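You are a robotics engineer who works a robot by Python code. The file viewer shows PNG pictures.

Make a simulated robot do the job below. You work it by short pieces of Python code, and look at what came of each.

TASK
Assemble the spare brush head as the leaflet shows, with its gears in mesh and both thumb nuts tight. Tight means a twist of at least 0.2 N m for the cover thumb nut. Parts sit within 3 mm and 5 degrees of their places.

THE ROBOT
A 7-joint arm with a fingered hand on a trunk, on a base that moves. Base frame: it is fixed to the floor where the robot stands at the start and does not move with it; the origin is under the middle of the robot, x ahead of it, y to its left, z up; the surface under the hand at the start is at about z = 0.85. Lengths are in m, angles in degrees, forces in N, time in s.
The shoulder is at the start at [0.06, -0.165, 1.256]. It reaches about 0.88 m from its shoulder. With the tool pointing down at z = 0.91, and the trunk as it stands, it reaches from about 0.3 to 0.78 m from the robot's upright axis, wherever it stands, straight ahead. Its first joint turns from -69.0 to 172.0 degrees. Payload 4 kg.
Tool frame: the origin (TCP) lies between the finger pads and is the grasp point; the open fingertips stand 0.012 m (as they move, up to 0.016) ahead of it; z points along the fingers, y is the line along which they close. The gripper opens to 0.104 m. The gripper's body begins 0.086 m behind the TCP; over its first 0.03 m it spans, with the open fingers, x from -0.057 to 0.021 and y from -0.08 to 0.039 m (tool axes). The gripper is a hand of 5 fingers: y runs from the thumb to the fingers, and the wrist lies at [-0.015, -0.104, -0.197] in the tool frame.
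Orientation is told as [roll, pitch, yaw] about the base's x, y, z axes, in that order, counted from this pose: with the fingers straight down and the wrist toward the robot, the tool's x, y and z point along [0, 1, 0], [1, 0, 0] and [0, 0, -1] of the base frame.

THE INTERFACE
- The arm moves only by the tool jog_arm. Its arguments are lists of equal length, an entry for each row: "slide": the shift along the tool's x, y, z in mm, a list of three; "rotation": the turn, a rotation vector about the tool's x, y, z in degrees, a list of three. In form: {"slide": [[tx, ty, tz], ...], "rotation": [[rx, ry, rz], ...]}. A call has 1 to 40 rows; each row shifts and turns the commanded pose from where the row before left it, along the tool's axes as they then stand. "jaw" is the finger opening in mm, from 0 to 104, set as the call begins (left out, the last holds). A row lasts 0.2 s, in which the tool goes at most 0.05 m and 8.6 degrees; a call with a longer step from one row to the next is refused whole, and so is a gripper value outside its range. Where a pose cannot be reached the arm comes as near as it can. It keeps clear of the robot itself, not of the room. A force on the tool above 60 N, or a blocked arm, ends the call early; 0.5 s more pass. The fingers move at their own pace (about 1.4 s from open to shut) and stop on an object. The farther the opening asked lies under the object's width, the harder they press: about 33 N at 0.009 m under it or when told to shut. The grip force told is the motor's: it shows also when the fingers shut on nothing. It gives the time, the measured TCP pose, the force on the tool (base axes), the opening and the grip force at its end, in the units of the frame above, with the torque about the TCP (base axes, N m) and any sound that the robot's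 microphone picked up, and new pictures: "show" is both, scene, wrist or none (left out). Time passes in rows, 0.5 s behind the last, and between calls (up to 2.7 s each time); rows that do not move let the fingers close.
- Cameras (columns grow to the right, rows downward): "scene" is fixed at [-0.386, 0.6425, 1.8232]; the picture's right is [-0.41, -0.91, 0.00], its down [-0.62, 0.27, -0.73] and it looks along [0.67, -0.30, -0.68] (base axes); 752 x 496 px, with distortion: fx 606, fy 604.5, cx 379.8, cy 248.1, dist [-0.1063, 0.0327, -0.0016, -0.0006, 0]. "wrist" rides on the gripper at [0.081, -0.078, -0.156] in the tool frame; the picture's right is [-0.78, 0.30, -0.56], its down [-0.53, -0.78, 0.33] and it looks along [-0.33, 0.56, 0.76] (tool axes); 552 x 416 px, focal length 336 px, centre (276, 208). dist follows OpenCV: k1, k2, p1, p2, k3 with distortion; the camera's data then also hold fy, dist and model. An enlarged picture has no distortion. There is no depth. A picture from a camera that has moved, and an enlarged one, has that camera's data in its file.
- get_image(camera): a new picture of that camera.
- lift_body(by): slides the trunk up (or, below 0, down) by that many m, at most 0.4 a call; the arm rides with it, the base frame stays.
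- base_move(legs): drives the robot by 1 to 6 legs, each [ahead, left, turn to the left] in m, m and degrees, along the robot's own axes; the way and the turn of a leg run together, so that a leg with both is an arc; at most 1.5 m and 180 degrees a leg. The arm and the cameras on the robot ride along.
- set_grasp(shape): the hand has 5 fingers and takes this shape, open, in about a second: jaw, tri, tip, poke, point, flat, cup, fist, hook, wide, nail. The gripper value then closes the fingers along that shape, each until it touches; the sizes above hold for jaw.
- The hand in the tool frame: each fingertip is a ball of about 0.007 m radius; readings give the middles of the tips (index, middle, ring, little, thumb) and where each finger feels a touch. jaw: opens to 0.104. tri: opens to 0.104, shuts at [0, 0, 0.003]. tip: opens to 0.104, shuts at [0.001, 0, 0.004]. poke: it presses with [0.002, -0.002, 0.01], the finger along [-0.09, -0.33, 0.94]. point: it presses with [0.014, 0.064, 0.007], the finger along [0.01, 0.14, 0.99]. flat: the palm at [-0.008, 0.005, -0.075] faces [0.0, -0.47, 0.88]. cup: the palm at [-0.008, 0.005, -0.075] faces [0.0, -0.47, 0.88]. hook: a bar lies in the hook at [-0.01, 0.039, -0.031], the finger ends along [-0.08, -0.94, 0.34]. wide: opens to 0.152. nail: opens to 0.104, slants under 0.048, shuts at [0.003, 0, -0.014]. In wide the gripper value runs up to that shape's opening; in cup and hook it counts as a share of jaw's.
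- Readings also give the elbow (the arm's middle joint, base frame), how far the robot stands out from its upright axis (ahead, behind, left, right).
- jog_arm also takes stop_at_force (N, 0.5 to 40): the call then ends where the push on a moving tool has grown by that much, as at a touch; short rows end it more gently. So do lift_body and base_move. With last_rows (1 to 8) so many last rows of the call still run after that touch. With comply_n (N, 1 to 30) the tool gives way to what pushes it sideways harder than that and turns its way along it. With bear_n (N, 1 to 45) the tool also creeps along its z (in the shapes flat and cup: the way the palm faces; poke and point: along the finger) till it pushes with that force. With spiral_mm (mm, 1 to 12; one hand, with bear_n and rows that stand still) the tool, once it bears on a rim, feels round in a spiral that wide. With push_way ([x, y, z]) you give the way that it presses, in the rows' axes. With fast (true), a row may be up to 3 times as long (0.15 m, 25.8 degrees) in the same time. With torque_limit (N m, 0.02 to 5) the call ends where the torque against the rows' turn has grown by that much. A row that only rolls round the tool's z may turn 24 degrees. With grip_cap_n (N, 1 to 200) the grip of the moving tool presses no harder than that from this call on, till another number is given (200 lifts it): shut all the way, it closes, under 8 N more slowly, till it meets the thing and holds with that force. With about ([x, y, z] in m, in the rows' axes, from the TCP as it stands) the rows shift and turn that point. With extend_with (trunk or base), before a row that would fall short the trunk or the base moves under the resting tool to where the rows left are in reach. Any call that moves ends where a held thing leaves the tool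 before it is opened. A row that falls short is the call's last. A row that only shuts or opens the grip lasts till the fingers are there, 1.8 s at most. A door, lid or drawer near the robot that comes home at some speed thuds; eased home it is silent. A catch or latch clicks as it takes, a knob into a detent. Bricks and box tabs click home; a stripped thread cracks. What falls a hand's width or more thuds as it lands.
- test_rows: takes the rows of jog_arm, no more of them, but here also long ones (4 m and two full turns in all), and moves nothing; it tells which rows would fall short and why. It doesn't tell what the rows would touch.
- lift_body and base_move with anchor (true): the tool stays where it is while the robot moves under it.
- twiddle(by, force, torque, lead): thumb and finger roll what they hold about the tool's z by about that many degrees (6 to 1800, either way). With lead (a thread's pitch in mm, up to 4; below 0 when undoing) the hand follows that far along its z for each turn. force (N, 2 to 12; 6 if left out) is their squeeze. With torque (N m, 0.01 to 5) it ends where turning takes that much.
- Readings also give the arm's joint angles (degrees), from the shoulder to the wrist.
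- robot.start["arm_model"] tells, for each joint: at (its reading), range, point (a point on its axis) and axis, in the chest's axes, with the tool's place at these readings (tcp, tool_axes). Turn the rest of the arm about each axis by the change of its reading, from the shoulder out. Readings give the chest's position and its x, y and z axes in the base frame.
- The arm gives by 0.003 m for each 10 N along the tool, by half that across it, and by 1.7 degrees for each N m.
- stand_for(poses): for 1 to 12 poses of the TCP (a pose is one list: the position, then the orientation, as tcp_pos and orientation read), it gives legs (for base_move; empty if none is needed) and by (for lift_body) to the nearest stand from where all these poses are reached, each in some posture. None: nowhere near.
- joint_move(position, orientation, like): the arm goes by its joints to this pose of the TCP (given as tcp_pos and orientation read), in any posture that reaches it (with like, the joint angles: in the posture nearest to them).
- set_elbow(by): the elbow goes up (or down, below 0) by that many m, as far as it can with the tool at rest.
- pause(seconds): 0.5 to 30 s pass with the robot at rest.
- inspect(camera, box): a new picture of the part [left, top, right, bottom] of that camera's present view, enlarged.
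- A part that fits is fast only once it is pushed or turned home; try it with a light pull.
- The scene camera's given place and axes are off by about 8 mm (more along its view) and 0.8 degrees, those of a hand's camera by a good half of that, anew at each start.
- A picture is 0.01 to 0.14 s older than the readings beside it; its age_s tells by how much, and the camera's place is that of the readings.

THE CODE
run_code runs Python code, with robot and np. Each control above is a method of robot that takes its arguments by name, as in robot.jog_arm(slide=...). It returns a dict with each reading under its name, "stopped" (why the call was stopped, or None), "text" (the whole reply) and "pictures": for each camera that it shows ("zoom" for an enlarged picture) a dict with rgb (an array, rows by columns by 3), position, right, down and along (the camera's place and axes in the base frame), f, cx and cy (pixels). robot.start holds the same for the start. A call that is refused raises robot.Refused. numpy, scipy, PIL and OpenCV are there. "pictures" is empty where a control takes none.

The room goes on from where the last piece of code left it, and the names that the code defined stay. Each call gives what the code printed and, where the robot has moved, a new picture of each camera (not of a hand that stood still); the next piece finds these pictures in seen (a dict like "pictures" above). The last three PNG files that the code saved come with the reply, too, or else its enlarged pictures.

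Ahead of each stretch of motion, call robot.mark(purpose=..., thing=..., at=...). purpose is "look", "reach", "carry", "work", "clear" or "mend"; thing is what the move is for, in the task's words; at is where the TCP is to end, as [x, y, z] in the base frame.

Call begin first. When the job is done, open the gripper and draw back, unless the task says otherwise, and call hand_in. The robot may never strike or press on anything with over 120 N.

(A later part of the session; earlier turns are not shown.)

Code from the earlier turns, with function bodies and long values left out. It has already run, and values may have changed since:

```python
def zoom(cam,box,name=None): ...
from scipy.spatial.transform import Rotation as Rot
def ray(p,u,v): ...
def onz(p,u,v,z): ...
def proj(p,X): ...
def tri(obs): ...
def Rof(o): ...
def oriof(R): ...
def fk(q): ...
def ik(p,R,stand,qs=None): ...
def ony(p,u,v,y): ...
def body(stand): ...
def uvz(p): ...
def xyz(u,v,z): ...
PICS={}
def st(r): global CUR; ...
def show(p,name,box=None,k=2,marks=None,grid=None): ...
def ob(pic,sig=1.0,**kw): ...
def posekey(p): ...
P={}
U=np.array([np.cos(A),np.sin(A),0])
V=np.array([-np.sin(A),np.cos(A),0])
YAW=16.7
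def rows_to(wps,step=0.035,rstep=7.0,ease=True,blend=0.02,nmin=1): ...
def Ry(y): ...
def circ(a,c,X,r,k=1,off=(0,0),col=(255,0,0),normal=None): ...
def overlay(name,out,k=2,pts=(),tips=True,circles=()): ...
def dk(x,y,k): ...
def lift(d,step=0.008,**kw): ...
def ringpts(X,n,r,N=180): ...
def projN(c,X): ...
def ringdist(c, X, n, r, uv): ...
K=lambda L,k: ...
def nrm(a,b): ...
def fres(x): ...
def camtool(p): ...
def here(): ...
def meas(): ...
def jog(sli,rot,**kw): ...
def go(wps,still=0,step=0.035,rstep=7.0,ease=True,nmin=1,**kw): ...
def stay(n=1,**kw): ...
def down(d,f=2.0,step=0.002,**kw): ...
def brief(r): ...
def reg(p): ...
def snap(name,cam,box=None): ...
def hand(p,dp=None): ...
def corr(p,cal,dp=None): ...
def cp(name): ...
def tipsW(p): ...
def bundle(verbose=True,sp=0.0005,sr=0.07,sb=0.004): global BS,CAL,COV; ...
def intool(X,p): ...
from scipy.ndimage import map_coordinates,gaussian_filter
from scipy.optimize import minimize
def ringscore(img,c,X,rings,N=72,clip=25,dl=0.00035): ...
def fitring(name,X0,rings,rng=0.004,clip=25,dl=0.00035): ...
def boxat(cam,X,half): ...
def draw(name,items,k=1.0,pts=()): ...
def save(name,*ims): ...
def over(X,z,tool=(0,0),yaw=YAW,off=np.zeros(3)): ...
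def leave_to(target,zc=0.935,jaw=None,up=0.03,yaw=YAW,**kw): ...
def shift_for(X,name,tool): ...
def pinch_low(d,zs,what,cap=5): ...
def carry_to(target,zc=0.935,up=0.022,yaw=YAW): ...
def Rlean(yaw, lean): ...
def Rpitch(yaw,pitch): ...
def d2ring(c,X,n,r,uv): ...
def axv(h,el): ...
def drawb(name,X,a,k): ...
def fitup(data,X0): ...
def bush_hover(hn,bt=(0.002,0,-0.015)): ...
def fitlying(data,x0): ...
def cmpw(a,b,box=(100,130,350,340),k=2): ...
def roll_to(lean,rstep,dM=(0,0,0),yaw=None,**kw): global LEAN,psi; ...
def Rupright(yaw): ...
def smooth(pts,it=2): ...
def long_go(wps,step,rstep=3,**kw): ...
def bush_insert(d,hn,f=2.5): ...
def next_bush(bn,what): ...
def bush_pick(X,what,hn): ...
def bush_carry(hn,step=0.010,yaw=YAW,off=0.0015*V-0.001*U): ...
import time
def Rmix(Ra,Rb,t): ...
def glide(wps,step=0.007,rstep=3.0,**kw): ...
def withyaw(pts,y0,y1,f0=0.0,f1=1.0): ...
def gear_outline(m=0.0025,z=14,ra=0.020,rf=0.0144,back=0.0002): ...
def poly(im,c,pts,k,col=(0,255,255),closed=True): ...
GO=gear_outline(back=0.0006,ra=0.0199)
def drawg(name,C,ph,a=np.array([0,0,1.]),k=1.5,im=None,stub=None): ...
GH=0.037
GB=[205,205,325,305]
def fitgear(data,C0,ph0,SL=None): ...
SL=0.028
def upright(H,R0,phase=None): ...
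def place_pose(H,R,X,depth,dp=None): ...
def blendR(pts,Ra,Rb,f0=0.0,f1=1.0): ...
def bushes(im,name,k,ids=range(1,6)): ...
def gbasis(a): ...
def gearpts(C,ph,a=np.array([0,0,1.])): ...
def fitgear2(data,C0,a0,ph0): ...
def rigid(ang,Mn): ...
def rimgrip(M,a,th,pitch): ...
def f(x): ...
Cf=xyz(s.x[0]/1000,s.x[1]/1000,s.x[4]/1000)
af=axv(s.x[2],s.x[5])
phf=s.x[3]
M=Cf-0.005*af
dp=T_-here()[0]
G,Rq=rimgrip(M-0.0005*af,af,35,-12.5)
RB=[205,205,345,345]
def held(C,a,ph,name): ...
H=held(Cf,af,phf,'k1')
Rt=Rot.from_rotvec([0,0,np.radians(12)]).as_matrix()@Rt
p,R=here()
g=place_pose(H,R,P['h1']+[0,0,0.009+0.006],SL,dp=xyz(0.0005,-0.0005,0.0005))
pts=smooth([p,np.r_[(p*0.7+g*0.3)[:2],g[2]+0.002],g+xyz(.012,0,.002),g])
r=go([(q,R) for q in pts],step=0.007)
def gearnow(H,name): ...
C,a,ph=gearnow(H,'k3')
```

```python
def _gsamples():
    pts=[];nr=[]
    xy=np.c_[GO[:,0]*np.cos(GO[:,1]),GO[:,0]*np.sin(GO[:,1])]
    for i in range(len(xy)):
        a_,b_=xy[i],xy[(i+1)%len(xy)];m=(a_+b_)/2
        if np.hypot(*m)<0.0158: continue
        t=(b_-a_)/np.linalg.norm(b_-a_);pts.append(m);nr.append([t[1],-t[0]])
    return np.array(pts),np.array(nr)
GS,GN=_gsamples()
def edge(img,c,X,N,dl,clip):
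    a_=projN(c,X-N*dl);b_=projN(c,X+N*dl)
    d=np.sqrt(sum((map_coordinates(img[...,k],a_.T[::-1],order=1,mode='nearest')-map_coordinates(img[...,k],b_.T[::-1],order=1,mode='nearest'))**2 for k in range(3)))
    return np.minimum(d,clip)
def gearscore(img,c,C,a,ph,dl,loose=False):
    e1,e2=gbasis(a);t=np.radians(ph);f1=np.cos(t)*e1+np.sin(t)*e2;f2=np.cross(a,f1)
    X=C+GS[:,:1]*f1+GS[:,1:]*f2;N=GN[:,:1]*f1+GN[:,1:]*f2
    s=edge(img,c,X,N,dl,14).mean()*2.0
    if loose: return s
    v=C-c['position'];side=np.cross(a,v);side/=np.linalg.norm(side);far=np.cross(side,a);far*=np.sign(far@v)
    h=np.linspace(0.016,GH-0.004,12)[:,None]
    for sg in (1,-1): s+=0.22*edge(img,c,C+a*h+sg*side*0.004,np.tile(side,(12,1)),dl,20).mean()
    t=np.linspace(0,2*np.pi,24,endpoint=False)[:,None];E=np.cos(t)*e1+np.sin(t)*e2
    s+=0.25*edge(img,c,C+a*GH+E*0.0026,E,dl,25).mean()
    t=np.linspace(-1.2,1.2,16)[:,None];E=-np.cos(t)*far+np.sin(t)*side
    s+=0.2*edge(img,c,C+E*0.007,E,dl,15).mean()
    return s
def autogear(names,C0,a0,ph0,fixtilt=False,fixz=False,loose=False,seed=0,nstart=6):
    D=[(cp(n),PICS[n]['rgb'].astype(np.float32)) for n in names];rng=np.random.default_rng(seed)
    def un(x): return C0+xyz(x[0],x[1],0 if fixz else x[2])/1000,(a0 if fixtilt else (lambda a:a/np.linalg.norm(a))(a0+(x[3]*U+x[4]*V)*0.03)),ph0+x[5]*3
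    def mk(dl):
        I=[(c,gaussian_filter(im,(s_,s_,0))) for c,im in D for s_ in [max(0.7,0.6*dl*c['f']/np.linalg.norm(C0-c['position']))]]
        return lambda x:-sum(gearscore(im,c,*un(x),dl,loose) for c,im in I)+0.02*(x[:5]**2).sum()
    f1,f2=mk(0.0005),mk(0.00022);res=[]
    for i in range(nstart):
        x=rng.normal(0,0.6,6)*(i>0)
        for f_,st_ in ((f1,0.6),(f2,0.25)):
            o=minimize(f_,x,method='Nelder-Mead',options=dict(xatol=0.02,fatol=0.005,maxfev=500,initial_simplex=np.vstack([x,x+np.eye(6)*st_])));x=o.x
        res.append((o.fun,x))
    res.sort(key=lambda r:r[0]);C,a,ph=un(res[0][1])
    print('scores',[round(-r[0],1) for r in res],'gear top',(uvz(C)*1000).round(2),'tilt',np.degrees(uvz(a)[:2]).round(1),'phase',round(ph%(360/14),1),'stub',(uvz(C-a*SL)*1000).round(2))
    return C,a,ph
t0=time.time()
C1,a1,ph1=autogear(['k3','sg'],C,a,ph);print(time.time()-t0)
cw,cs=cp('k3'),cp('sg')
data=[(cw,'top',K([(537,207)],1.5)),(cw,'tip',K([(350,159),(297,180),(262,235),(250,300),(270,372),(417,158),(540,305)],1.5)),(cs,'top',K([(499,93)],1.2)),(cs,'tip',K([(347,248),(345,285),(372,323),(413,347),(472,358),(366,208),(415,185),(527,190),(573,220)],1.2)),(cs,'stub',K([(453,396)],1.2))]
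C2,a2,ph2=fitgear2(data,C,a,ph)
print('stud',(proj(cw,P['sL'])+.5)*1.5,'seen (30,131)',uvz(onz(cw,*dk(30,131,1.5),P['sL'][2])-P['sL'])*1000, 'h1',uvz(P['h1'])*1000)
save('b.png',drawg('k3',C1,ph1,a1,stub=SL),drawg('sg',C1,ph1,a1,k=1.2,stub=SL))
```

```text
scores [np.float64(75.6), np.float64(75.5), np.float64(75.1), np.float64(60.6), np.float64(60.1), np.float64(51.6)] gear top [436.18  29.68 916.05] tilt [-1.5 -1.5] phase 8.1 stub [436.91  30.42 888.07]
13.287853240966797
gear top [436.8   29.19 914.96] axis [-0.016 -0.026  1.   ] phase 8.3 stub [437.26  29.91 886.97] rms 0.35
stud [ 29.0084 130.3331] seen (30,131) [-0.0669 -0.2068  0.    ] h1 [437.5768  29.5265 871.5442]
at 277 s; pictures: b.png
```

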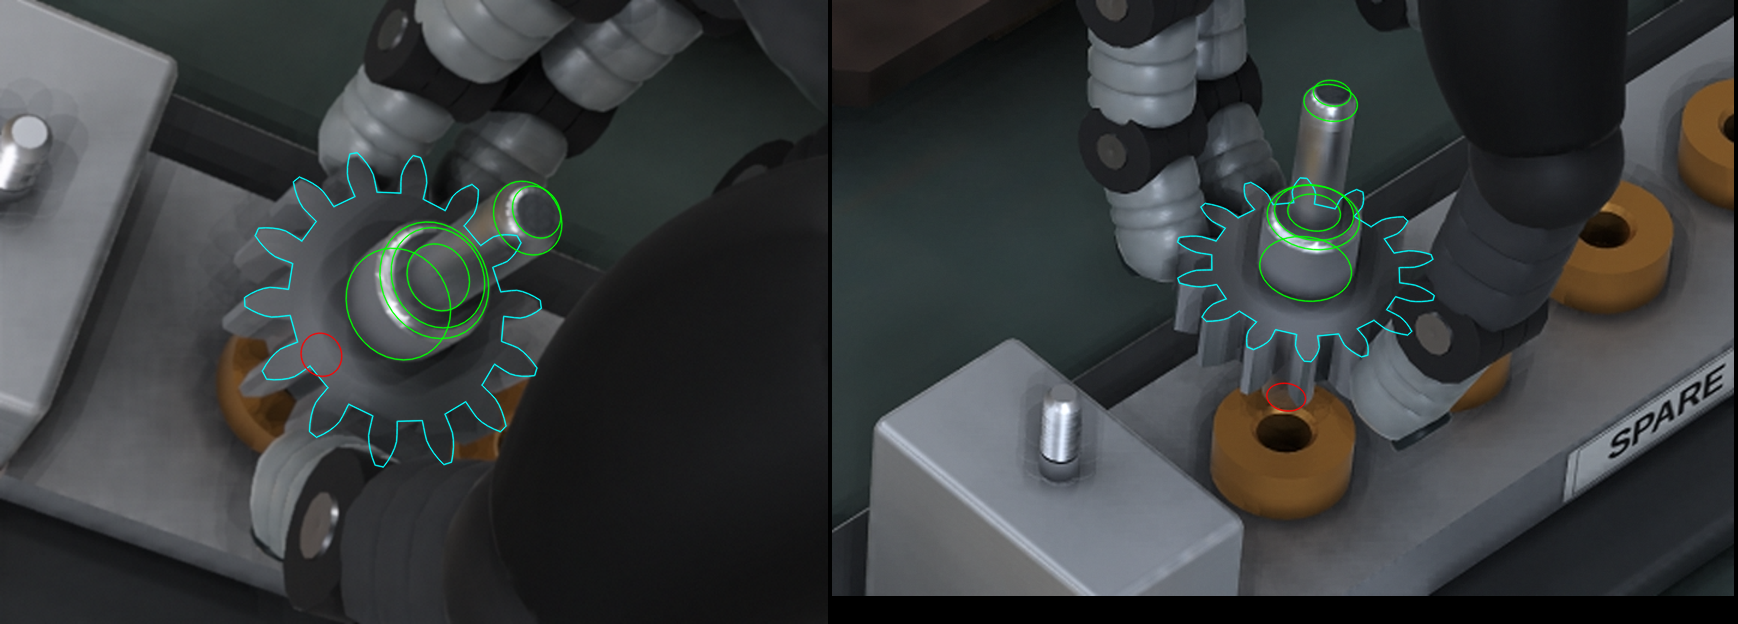

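```python
def gear_insert(C,a,ph,name,hn,phase=None,f=3,extra=0.002,off=np.zeros(3),depth=None,zt=0.009):
    H=held(C,a,ph,name);p,R=here();Rt=upright(H,R,phase)
    X=P[hn]+off+[0,0,zt]
    g0=place_pose(H,Rt,X+[0,0,0.0025],SL if depth is None else depth);g1=place_pose(H,Rt,X-[0,0,extra],0.010)
    print('turn',np.degrees(Rot.from_matrix(Rt@R.T).as_rotvec()).round(1),'g0-p',(uvz(g0-p)*1000).round(1),'end z',round(g1[2]*1000,1),'(seated %.1f)'%((g1[2]+extra)*1000))
    assert np.linalg.norm((g0-p)[:2])<0.008 and g0[2]<p[2]+0.001
    return go([(g0,Rt),(g1,Rt)],step=0.0025,rstep=2,ease=False,stop_at_force=f)
Cm=(C1+C2)/2;am=(a1+a2)/np.linalg.norm(a1+a2)
r=gear_insert(Cm,am,ph1,'k3','h1')
snap('k4','wrist',RB);snap('sg','scene',boxat('scene',P['h1']+[0,0,0.03],32))
Cs=P['h1']+[0,0,0.019];Z=np.array([0,0,1.])
save('b.png',drawg('k4',Cs,ph1,Z),drawg('sg',Cs,ph1,Z,k=1.2))
```

```text
turn [-1.8  0.7  0. ] g0-p [ 1.   0.  -4.5] end z 884.6 (seated 886.6)
t 280.3 uvz [438.1  28.6 887.9] ori [10.9, 1.0, 12.8] F [0.2, 0.3, -0.8] T [0.0, 0.01, 0.01] w 0.029 ff 6.7 stop stopped in row 11: the force on the tool changed by as much as was asked; the commanded pose now lies on the row's line, as far along as the tool got
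   | touch: [[0.008, 0.0156, 0.0044], [-0.0066, 0.0174, 0.0035], -, -, [0.0007, -0.021, 0.0028]]
   cmd [439.1097  29.6655 887.8867] read-cmd [-1.  -1.1  0. ] [-0.3  -0.11 -0.08]
at 280 s; pictures: scene, wrist, b.png
```

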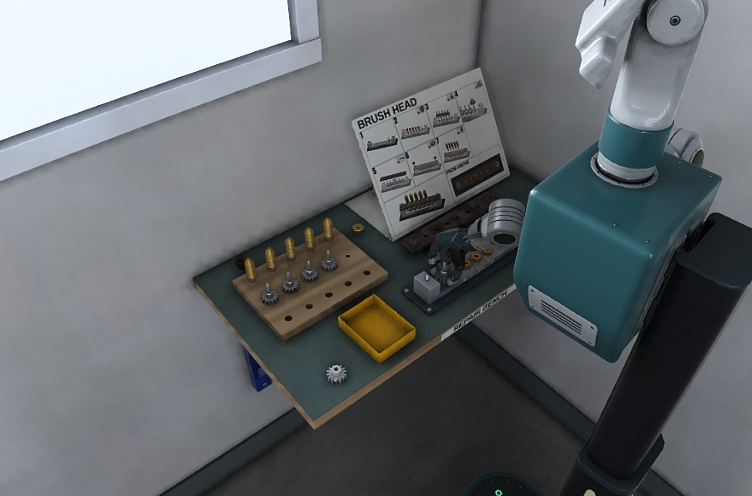

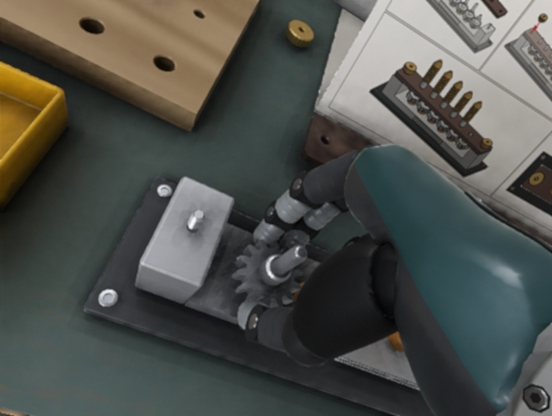

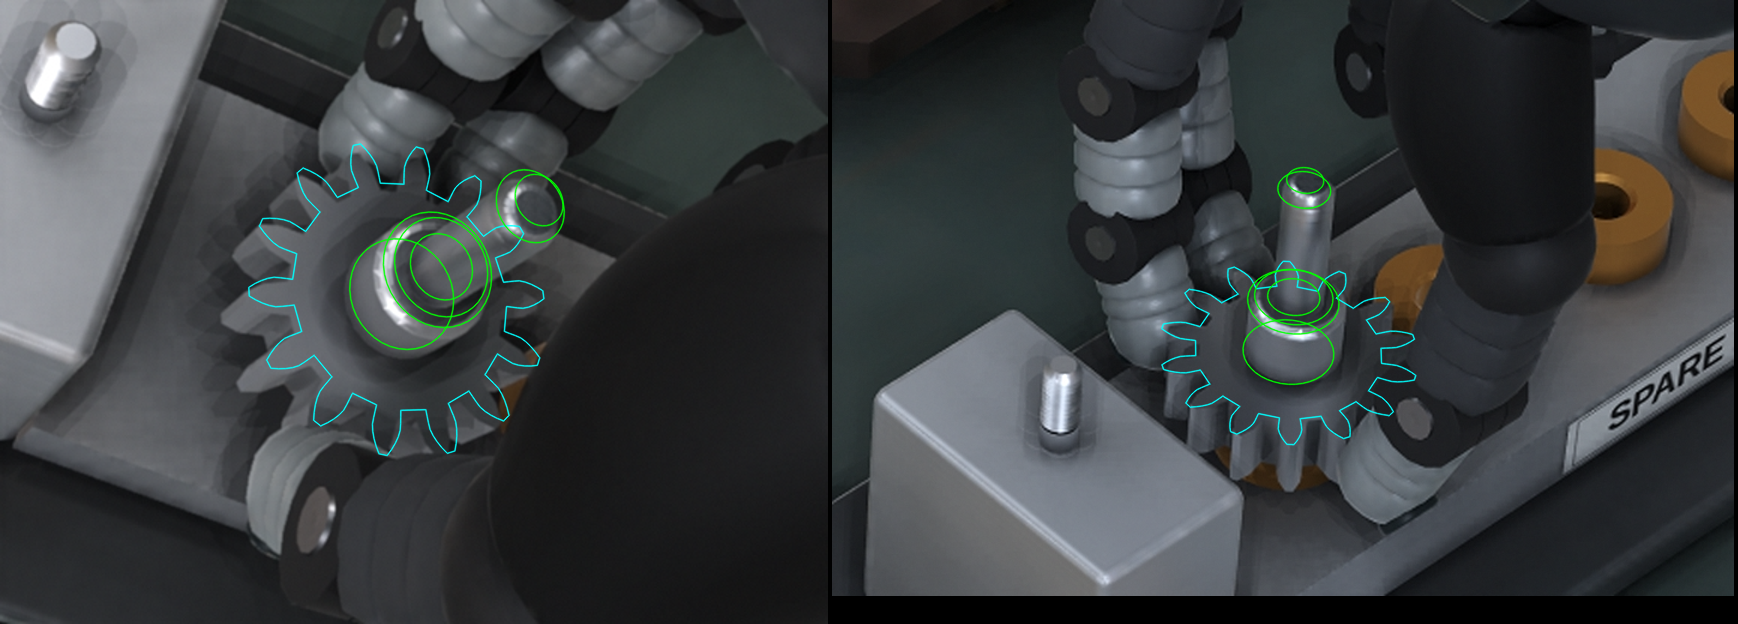

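```python
CT=(0.0,0.002)
def to_gear(gn,what,w0=50):
    p,R=here()
    robot.mark(purpose='clear',thing='shaft gear',at=[p[0],p[1],0.945])
    stay(1,jaw=w0)
    g=over(P[gn],0.915,CT,off=0.0003*V+0.0017*U);R1=Ry(YAW)
    robot.mark(purpose='reach',thing=what,at=[g[0],g[1],0.893])
    d=g-p;d[2]=0;d/=np.linalg.norm(d)
    return p,R,g,d,R1
p,R,g,d,R1=to_gear('g4','second shaft gear')
r=go([(p+[0,0,0.03],R),(np.r_[(p+0.003*d)[:2],0.940],Rmix(R,R1,0.4)),(np.r_[(p+0.03*d)[:2],0.950],Rmix(R,R1,0.7)),(np.r_[(p+0.08*d)[:2],0.950],R1)],step=0.025)
r=go([(np.r_[(g-0.025*d)[:2],0.945],R1),(np.r_[(g-0.003*d)[:2],0.934],R1),(np.r_[g[:2],0.926],R1)],step=0.025,jaw=20)
snap('wg','wrist',[185,205,325,345]);snap('sg','scene',boxat('scene',P['g4']-[0,0,0.015],30))
C,a,ph=autogear(['wg','sg'],P['g4']-[0,0,GH],Z,12.86,fixtilt=True,nstart=3)
print('in tool',intool(C,PICS['wg'])*1000)
save('a.png',drawg('wg',C,ph,a),drawg('sg',C,ph,a,k=1.2))
snap('sh','scene',boxat('scene',P['h1']+[0,0,0.03],26))
Ca,aa,pha=autogear(['sh'],P['h1']+[0,0,0.019],Z,8,fixtilt=True,fixz=True,nstart=3)
save('b.png',drawg('sh',Ca,pha,aa,k=1.2))
```

```text
t 282.0 uvz [438.2  28.7 888. ] ori [10.9, 1.0, 12.8] F [0.9, 0.0, 0.2] T [0.01, -0.04, -0.01] w 0.0501 ff 0.1 stop None
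   | mean force: [-0.13, -0.02, 0.01]
   cmd [439.1097  29.6655 887.8867] read-cmd [-0.9 -1.   0.1] [-0.3  -0.11 -0.08]
t 283.8 uvz [501.2  80.3 950. ] ori [-0.3, 0.2, 16.4] F [0.2, 0.0, 0.7] T [0.03, 0.02, -0.01] w 0.0501 ff 0.0 stop None
   cmd [499.6512  81.9602 950.    ] read-cmd [ 1.6 -1.7  0. ] [-0.34  0.11 -0.3 ]
t 286.0 uvz [630.  193.6 926.8] ori [-0.2, 0.2, 16.4] F [0.1, -0.3, -0.4] T [-0.01, 0.02, -0.03] w 0.0185 ff 0.1 stop None
   cmd [629.5575 194.1709 926.    ] read-cmd [ 0.5 -0.5  0.8] [-0.25  0.13 -0.3 ]
scores [np.float64(73.1), np.float64(73.0), np.float64(73.0)] gear top [633.46 194.83 881.11] tilt [0. 0.] phase 12.5 stub [633.46 194.83 853.11]
in tool [ 1.2762  3.5945 44.6926]
scores [np.float64(42.5), np.float64(42.5), np.float64(42.5)] gear top [436.9   29.23 890.54] tilt [0. 0.] phase 7.3 stub [436.9   29.23 862.54]
at 286 s; pictures: scene, wrist, a.png, b.png
```

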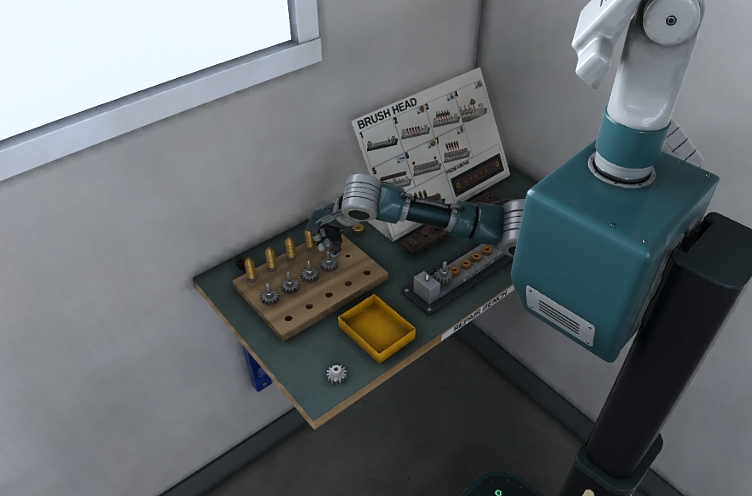

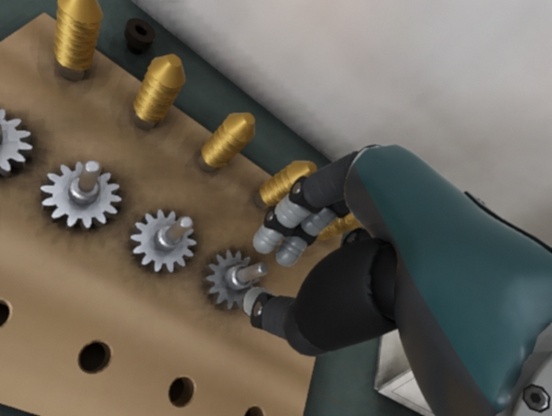

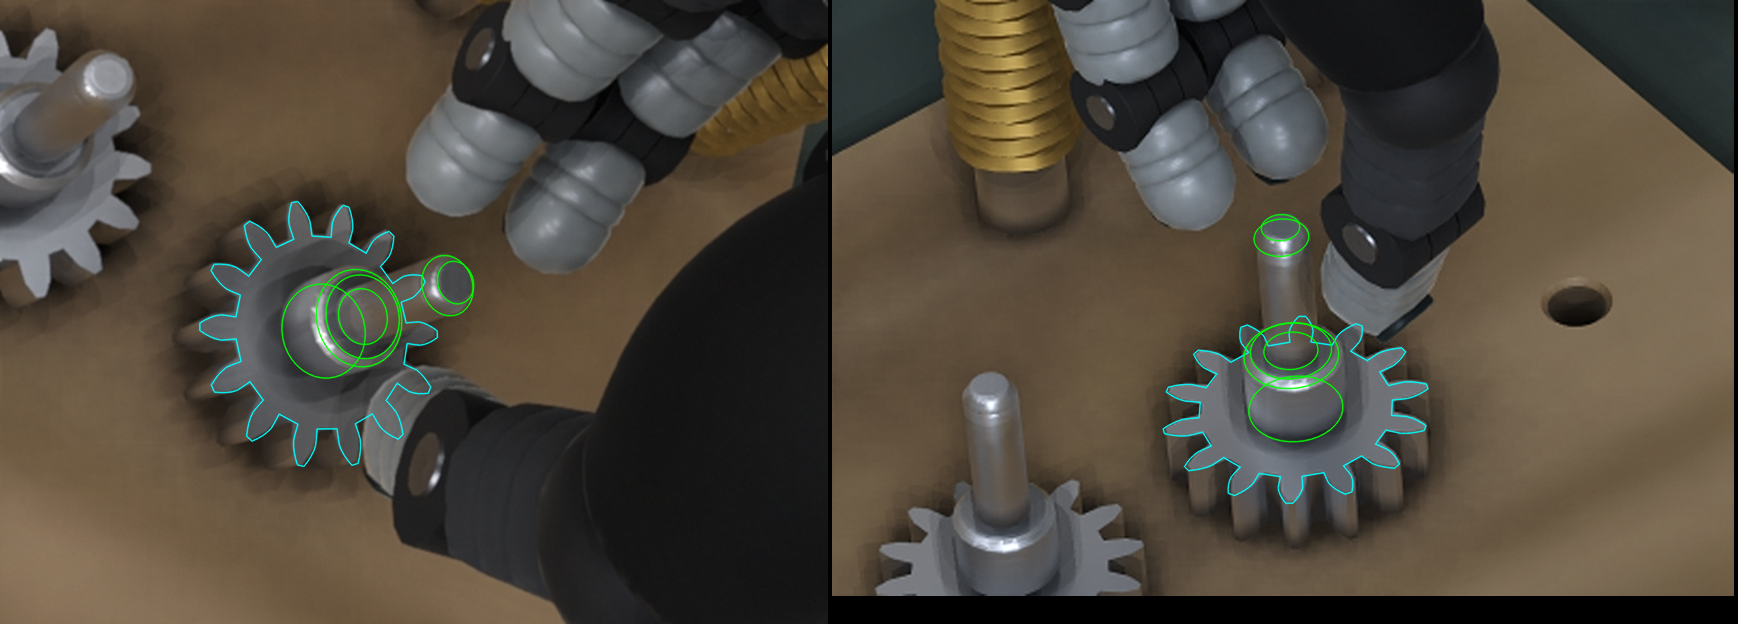

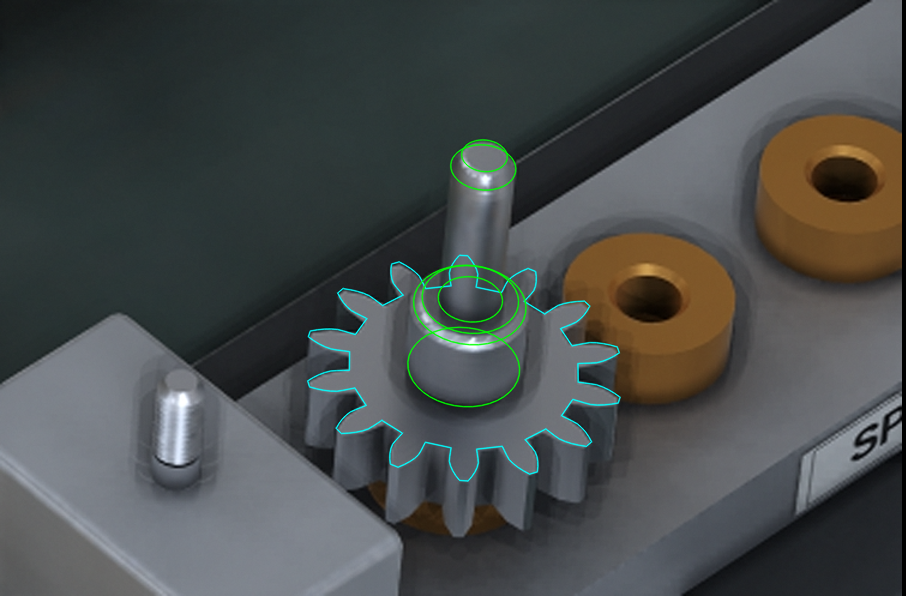

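```python
def collar_grip(C,name,cap=6,zc=0.0118):
    p,R=here();T_,R_=hand(PICS[name]);q=p+(C-(T_+R_@np.array([CT[0],CT[1],zc])));print('move',uvz(q-p)*1000)
    assert np.linalg.norm((q-p)[:2])<0.006 and -0.045<(q-p)[2]<0
    go([(q+[0,0,0.020],R),(q+[0,0,0.005],R)],step=0.012)
    r=down(0.005,2.0,0.0017)
    snap('k0','wrist',GB)
    r=stay(2,jaw=0,grip_cap_n=cap);print(r['fingertips'])
    snap('k1','wrist',GB);return r
r=collar_grip(C,'wg')
snap('sg','scene',boxat('scene',P['g4']-[0,0,0.025],24))
cmpw('k0','k1',(0,0,552,416),1)
save('b.png',drawg('k1',C,ph,a),show(PICS['sg'],None,k=1.2))
print(intool(C,PICS['k1'])*1000)
```

```text
move [  1.5117   1.172  -32.9004]
t 287.1 uvz [631.8 193.8 897. ] ori [-0.2, 0.2, 16.4] F [0.6, 0.1, 0.0] T [0.02, 0.02, 0.02] w 0.0186 ff 0.0 stop None
   cmd [631.0692 195.3429 898.0996] read-cmd [ 0.8 -1.5 -1.1] [-0.25  0.13 -0.3 ]
t 288.4 uvz [631.8 195.5 894.2] ori [-0.2, 0.1, 16.4] F [0.1, -0.1, 1.7] T [0.04, -0.03, 0.01] w 0.0194 ff 0.1 stop stopped in row 3: the force on the tool changed by as much as was asked; the commanded pose now lies on the row's line, as far along as the tool got
   | touch: [[0.0049, 0.019, 0.0125], [-0.0104, 0.0145, 0.0122], -, -, -]
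   cmd [631.0692 195.3429 894.1829] read-cmd [0.8 0.1 0. ] [-0.22  0.04 -0.3 ]
t 289.6 uvz [631.3 195.3 894.1] ori [-0.2, 0.2, 16.4] F [-0.4, -0.7, 1.0] T [0.03, 0.0, 0.02] w 0.011 ff 4.6 stop None
   | mean force: [0.55, 0.02, 1.89]
   | touch: [[0.0046, 0.0068, 0.0029], [-0.005, 0.0064, 0.004], -, -, [0.0003, -0.0072, 0.0039]]
   cmd [631.0692 195.3429 894.1829] read-cmd [ 0.2 -0.  -0.1] [-0.25  0.13 -0.3 ]
[[0.0084, 0.0115, 0.0033], [-0.0096, 0.0105, 0.0044], [-0.025, -0.007, -0.0577], [-0.0364, -0.0076, -0.0639], [0.0001, -0.0121, 0.0034]]
[ 0.3534  2.1687 11.6146]
at 290 s; pictures: scene, wrist, a.png, b.png
```

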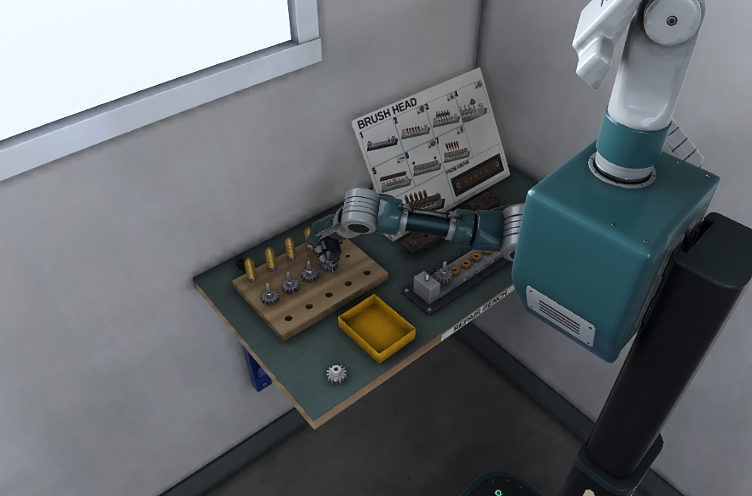

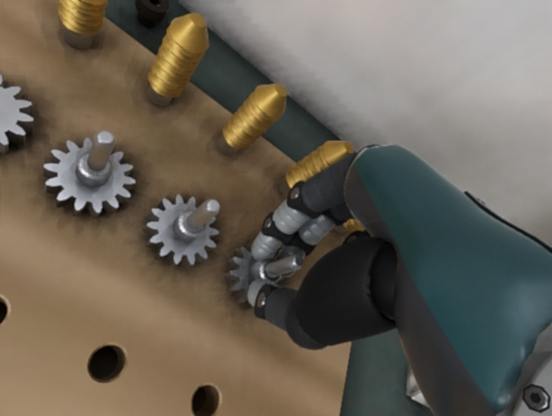

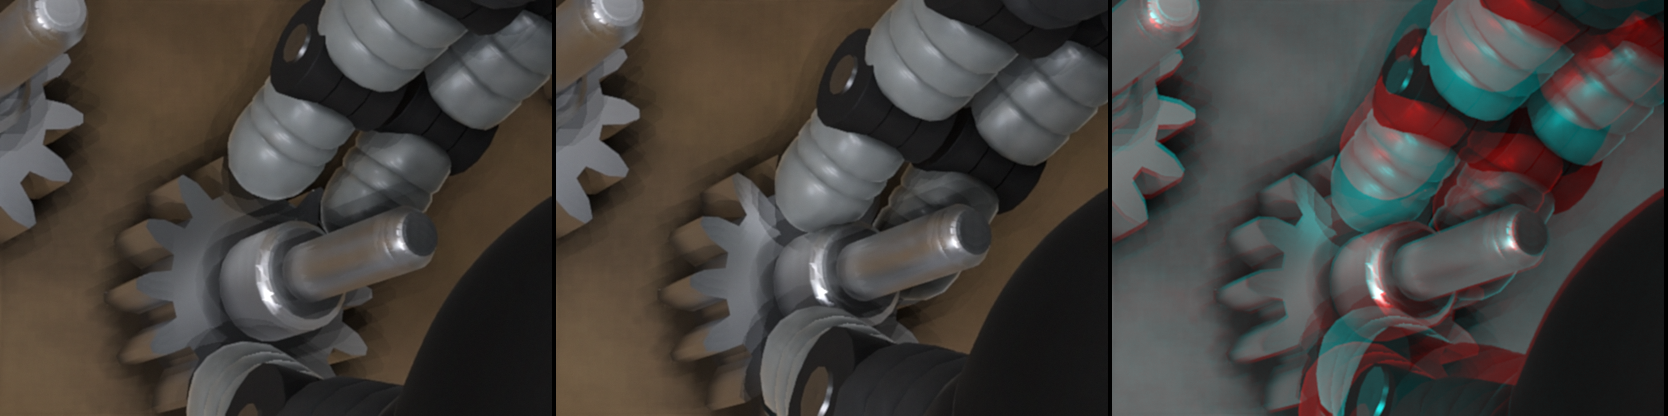

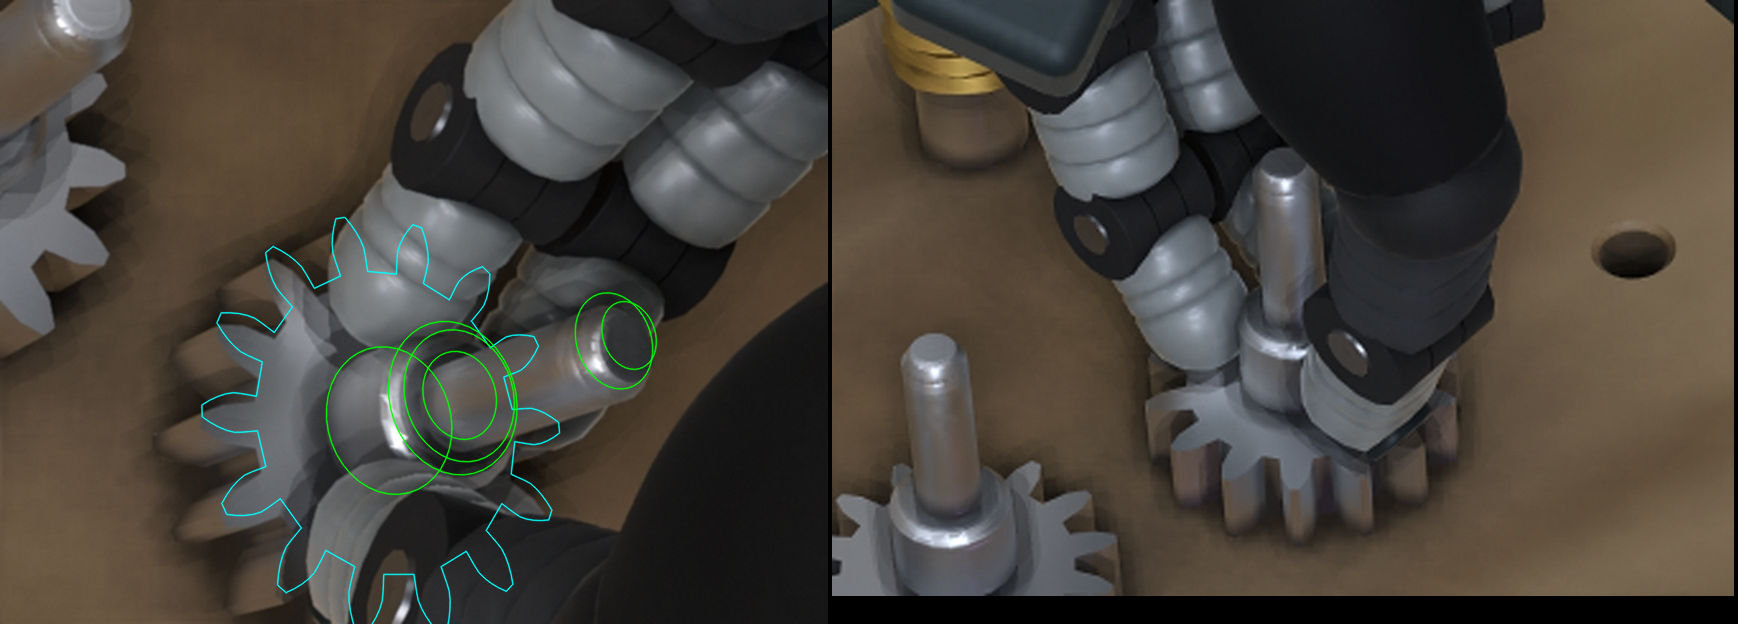

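```python
def gear_lift(gn,what,hn):
    p,R=here()
    robot.mark(purpose='carry',thing=what,at=list(over(P[hn],0.903,CT)))
    r=go([(p+[0,0,0.029],R)],step=0.0045,ease=False);print(r['fingertips'])
    snap('k2','wrist',GB);snap('sg','scene',boxat('scene',P[gn]+[0,0,0.0],30))
    T_,R_=hand(PICS['k2'])
    C,a,ph=autogear(['k2','sg'],T_+R_@np.array([0.0003,0.001,0.0123]),Z,12.5,nstart=4)
    print('in tool',intool(C,PICS['k2'])*1000)
    cmpw('k1','k2',(0,0,552,416),1)
    save('b.png',drawg('k2',C,ph,a,stub=SL),drawg('sg',C,ph,a,k=1.2,stub=SL));return C,a,ph
C,a,ph=gear_lift('g4','second shaft gear','h2')
```

```text
t 291.4 uvz [630.3 194.3 922.9] ori [-0.2, 0.2, 16.4] F [0.0, -0.3, -0.3] T [0.0, 0.0, -0.01] w 0.0101 ff 5.5 stop None
   | touch: [[0.0052, 0.0067, 0.0036], [-0.005, 0.0058, 0.0037], -, -, [-0.0002, -0.0069, 0.0024]]
   cmd [631.0692 195.3429 923.1829] read-cmd [-0.8 -1.1 -0.3] [-0.25  0.13 -0.3 ]
[[0.0087, 0.0104, 0.0042], [-0.0096, 0.0105, 0.0044], [-0.0251, -0.0049, -0.0645], [-0.0372, -0.0047, -0.0699], [-0.0003, -0.0134, 0.0017]]
scores [np.float64(67.2), np.float64(62.0), np.float64(55.0), np.float64(49.2)] gear top [629.87 195.62 912.28] tilt [1.5 0.9] phase 12.3 stub [629.15 195.17 884.29]
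in tool [ 1.1727 -0.5055  9.6189]
at 291 s; pictures: scene, wrist, a.png, b.png
```

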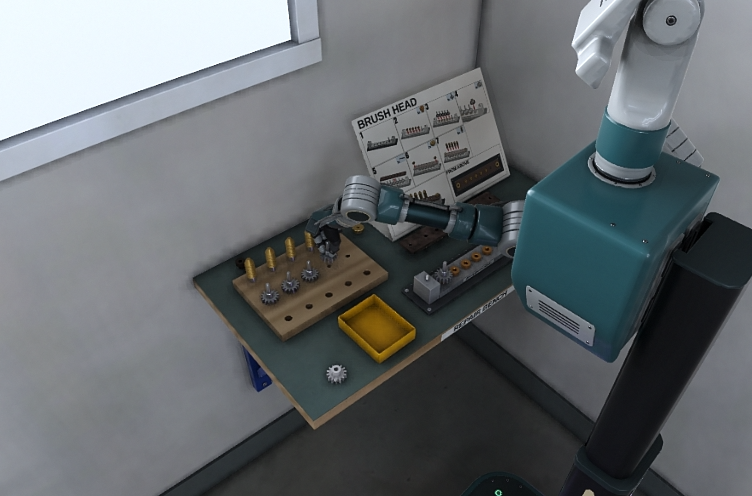

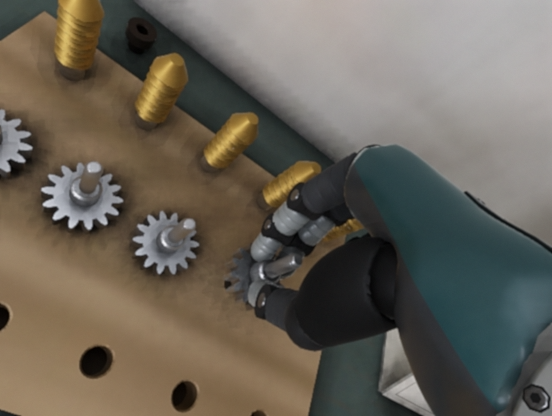

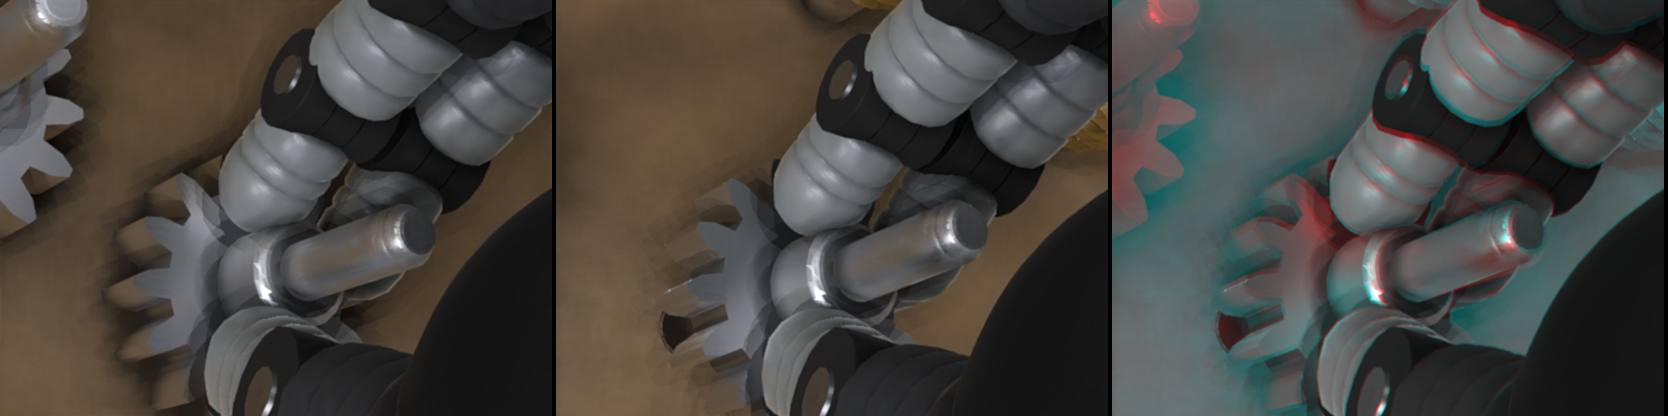

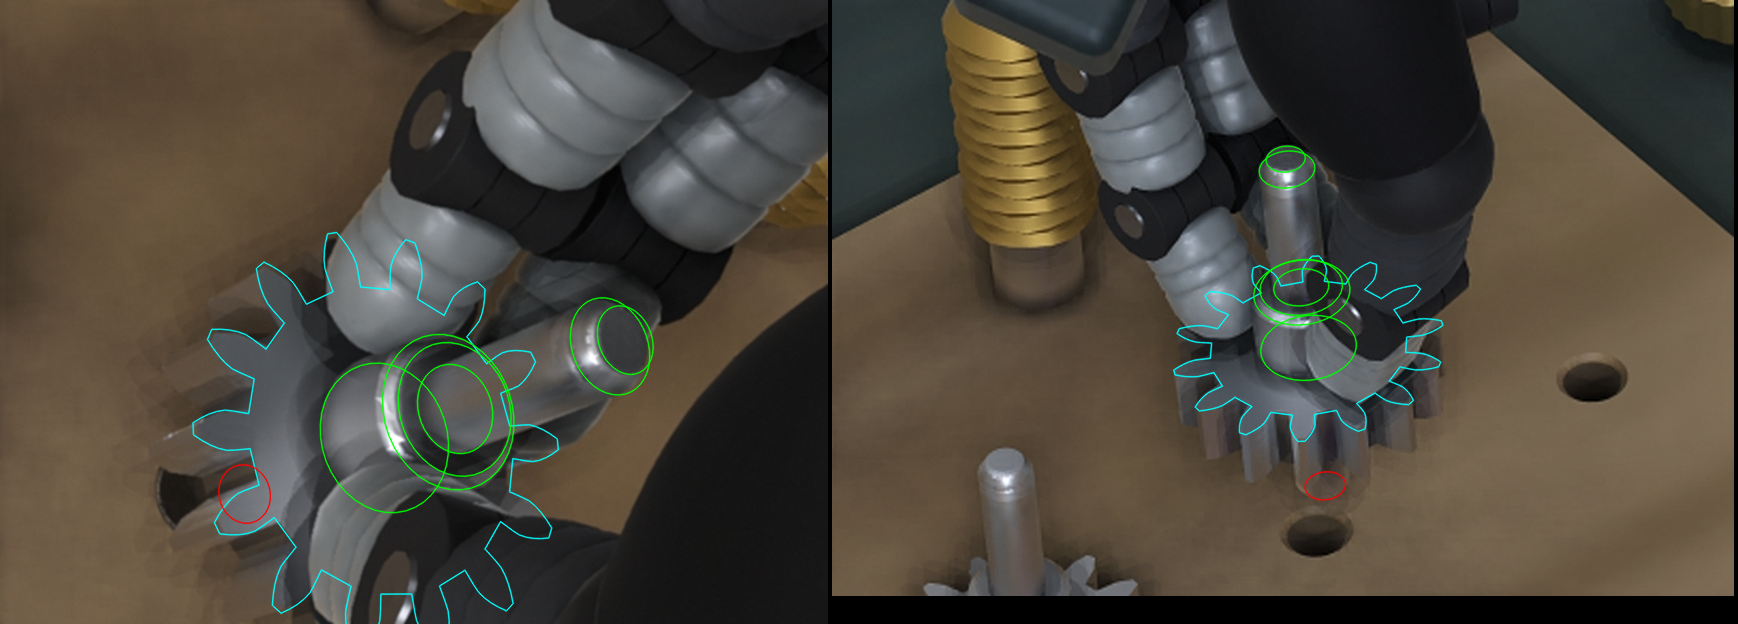

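```python
def gear_fit(wn,sn,a0,ph0,Ct=(0.0005,0.001,0.012),**kw):
    T_,R_=hand(PICS[wn]);return autogear([wn,sn],T_+R_@np.array(Ct),a0,ph0,fixz=True,**kw)
C,a,ph=gear_fit('k2','sg',Z,12.3,nstart=3)
def gear_carry(C,a,ph,hn,phase,step=0.008):
    global H
    H=held(C,a,ph,'k2');p,R=here();Rt=upright(H,R,phase)
    g=place_pose(H,Rt,P[hn]+[0,0,0.009+0.006],SL,dp=xyz(0.0003,-0.0005,0.0));v0=uvz(p)[1];v1=uvz(g)[1]
    print('target',uvz(g)*1000,oriof(Rt))
    z=g[2]+0.002
    if v0>0.2: mid=[xyz(.585,v0-0.025,z),xyz(.565,.12,z),xyz(.515,max(v1+0.03,-0.02) if v1<-0.03 else v1+0.02,z)]
    else: mid=[xyz(.60,v0-0.035,z),xyz(.51,v1+0.02,z)]
    pts=smooth([p]+mid+[g+xyz(.03,0.002,.002),g])
    r=glide(blendR(pts,R,Rt,0,0.9),step=step)
    snap('k3','wrist',GB);snap('wg','wrist',[150,190,330,325]);snap('sg','scene',boxat('scene',P[hn]+[0,0,0.033]+0.01*V,32))
    cmpw('k2','k3',(0,0,552,416),1)
    C,a,ph=gearnow(H,'k3');print('carried',uvz(C-a*SL)*1000,np.degrees(uvz(a)[:2]),ph%(360/14))
    return r,C,a,ph
r,C,a,ph=gear_carry(C,a,ph,'h2',12.857-7.3)
save('b.png',bushes(drawg('wg',C,ph,a,stub=SL),'wg',1.5),bushes(drawg('sg',C,ph,a,k=1.2,stub=SL),'sg',1.2))
```

```text
scores [np.float64(57.5), np.float64(57.3), np.float64(49.2)] gear top [631.53 194.76 909.89] tilt [0.5 0.7] phase 14.4 stub [631.29 194.43 881.9 ]
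target [436.0368  -5.2585 926.6435] [ 0.6862 -0.4581  7.8454]
t 299.4 uvz [435.5  -6.3 927. ] ori [0.4, -0.5, 7.8] F [0.5, -0.6, -0.8] T [0.01, 0.0, 0.01] w 0.0088 ff 5.9 stop None
   | touch: [[0.0061, 0.0061, 0.003], [-0.0046, 0.0082, 0.0043], -, -, [0.0006, -0.0058, 0.0029]]
   cmd [436.0368  -5.2585 926.6435] read-cmd [-0.6 -1.   0.4] [-0.28 -0.08 -0.05]
carried [436.6857  -5.7607 886.4496] [-0.1558  0.1077] 5.821809377727659
at 299 s; pictures: scene, wrist, a.png, b.png
```

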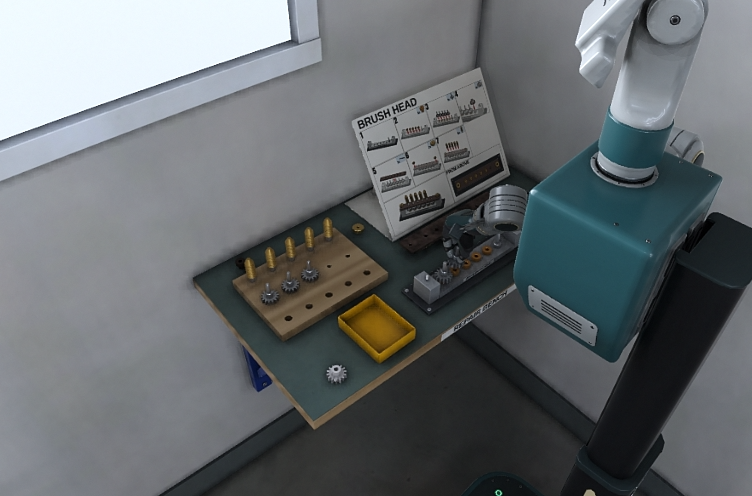

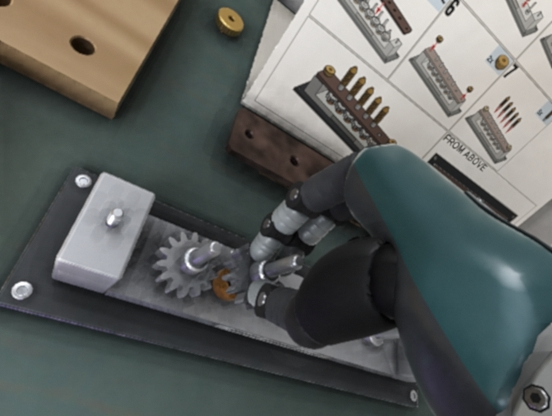

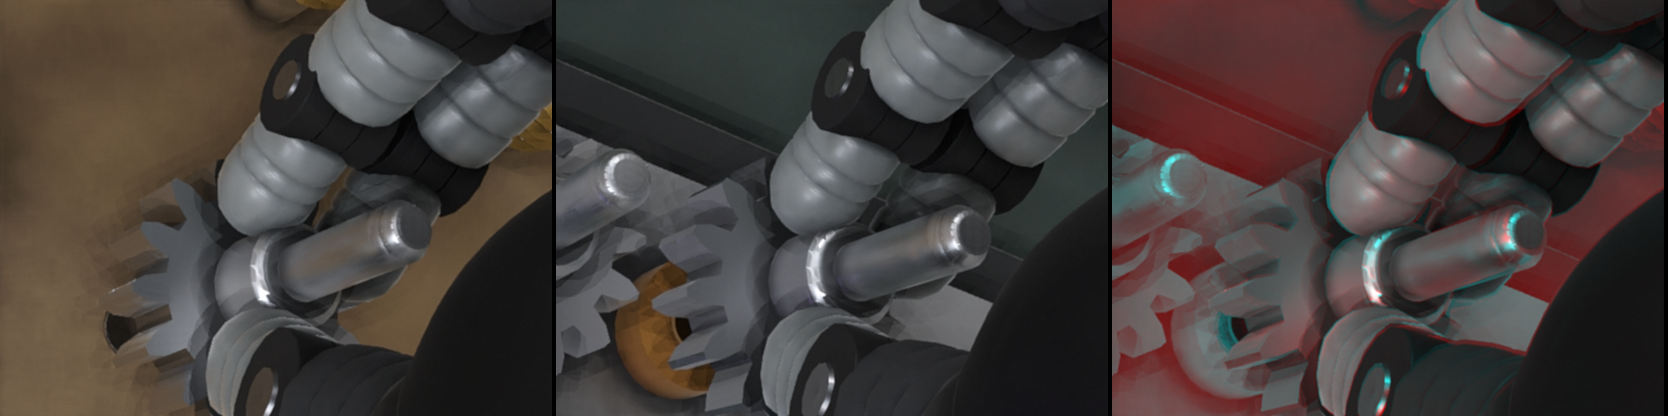

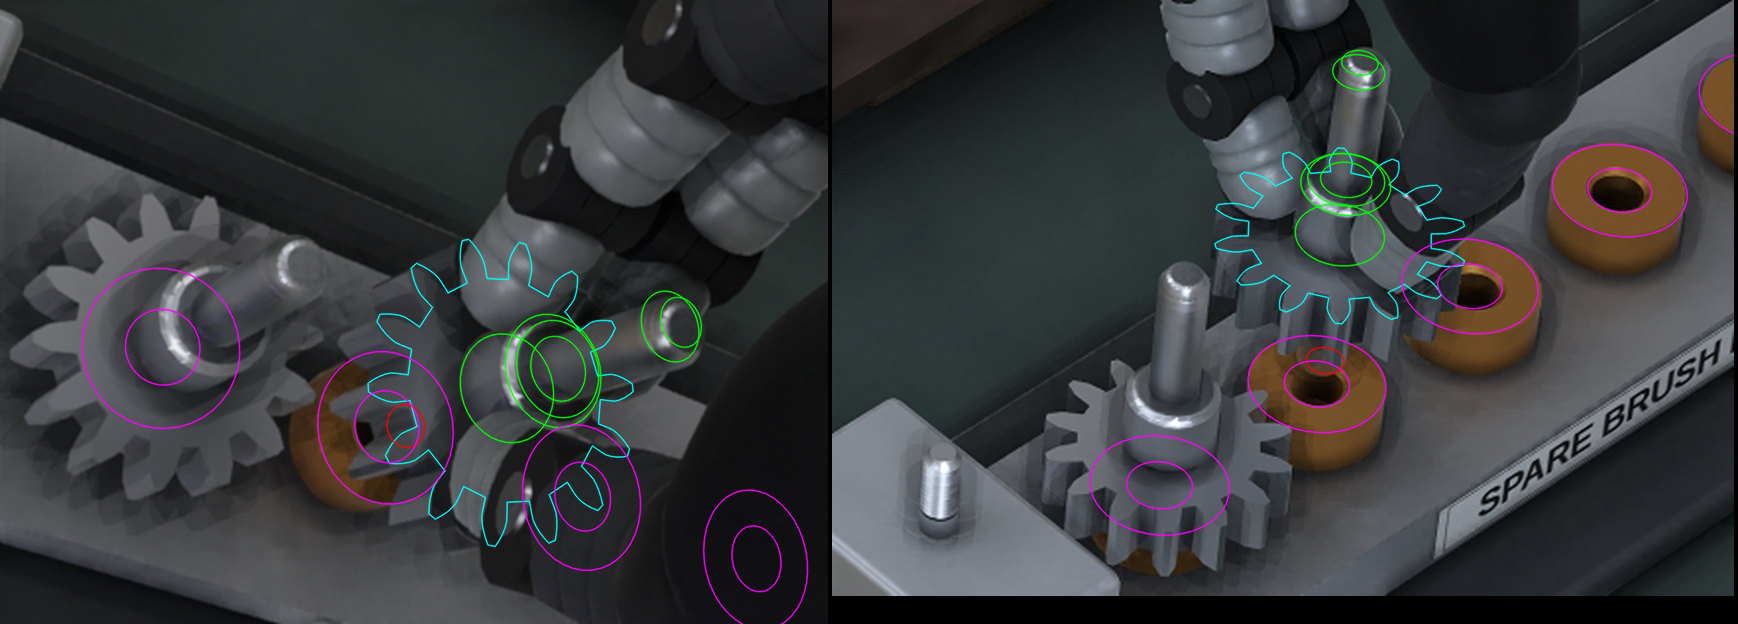

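```python
def gear_hover_fit(hprev,C,a,ph,phn):
    res={}
    for nm in (['wg'],['sg']):
        print(nm,'neighbour');Cn,_,pn=autogear(nm,P[hprev]+[0,0,0.019],Z,phn,fixtilt=True,fixz=True,nstart=2)
        print(nm,'held');Ch,ah,pp=autogear(nm,C,a,ph,fixz=True,nstart=3)
        res[nm[0]]=(Cn,pn,Ch,ah,pp)
    print('both');Cb,ab,pb=autogear(['k3','sg'],C,a,ph,fixz=True,nstart=3)
    ims=[]
    for nm,k in (('wg',1.5),('sg',1.2)):
        Cn,pn,Ch,ah,pp=res[nm];ims.append(drawg(nm,Ch,pp,ah,k=k,im=drawg(nm,Cn,pn,Z,k=k),stub=SL))
    save('b.png',*ims)
    return res,(Cb,ab,pb)
res,(Cb,ab,pb)=gear_hover_fit('h1',C,a,ph,7.3)
print(uvz(P['h1'])*1000,uvz(P['h2'])*1000)
```

```text
['wg'] neighbour
scores [np.float64(38.6), np.float64(38.6)] gear top [436.64  29.69 890.54] tilt [0. 0.] phase 7.2 stub [436.64  29.69 862.54]
['wg'] held
scores [np.float64(31.0), np.float64(29.9), np.float64(26.9)] gear top [436.04  -5.41 914.45] tilt [ 0.3 -1.4] phase 6.7 stub [435.9   -4.75 886.46]
['sg'] neighbour
scores [np.float64(41.5), np.float64(41.5)] gear top [436.74  29.08 890.54] tilt [0. 0.] phase 7.1 stub [436.74  29.08 862.54]
['sg'] held
scores [np.float64(31.7), np.float64(31.7), np.float64(29.5)] gear top [436.48  -6.41 914.45] tilt [-0.2 -0.6] phase 6.2 stub [436.59  -6.11 886.45]
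both
scores [np.float64(62.2), np.float64(60.5), np.float64(60.5)] gear top [436.39  -5.64 914.45] tilt [-0.1 -1.5] phase 7.2 stub [436.45  -4.9  886.46]
[437.5768  29.5265 871.5442] [437.6308  -5.5342 871.6538]
at 299 s; pictures: b.png
```

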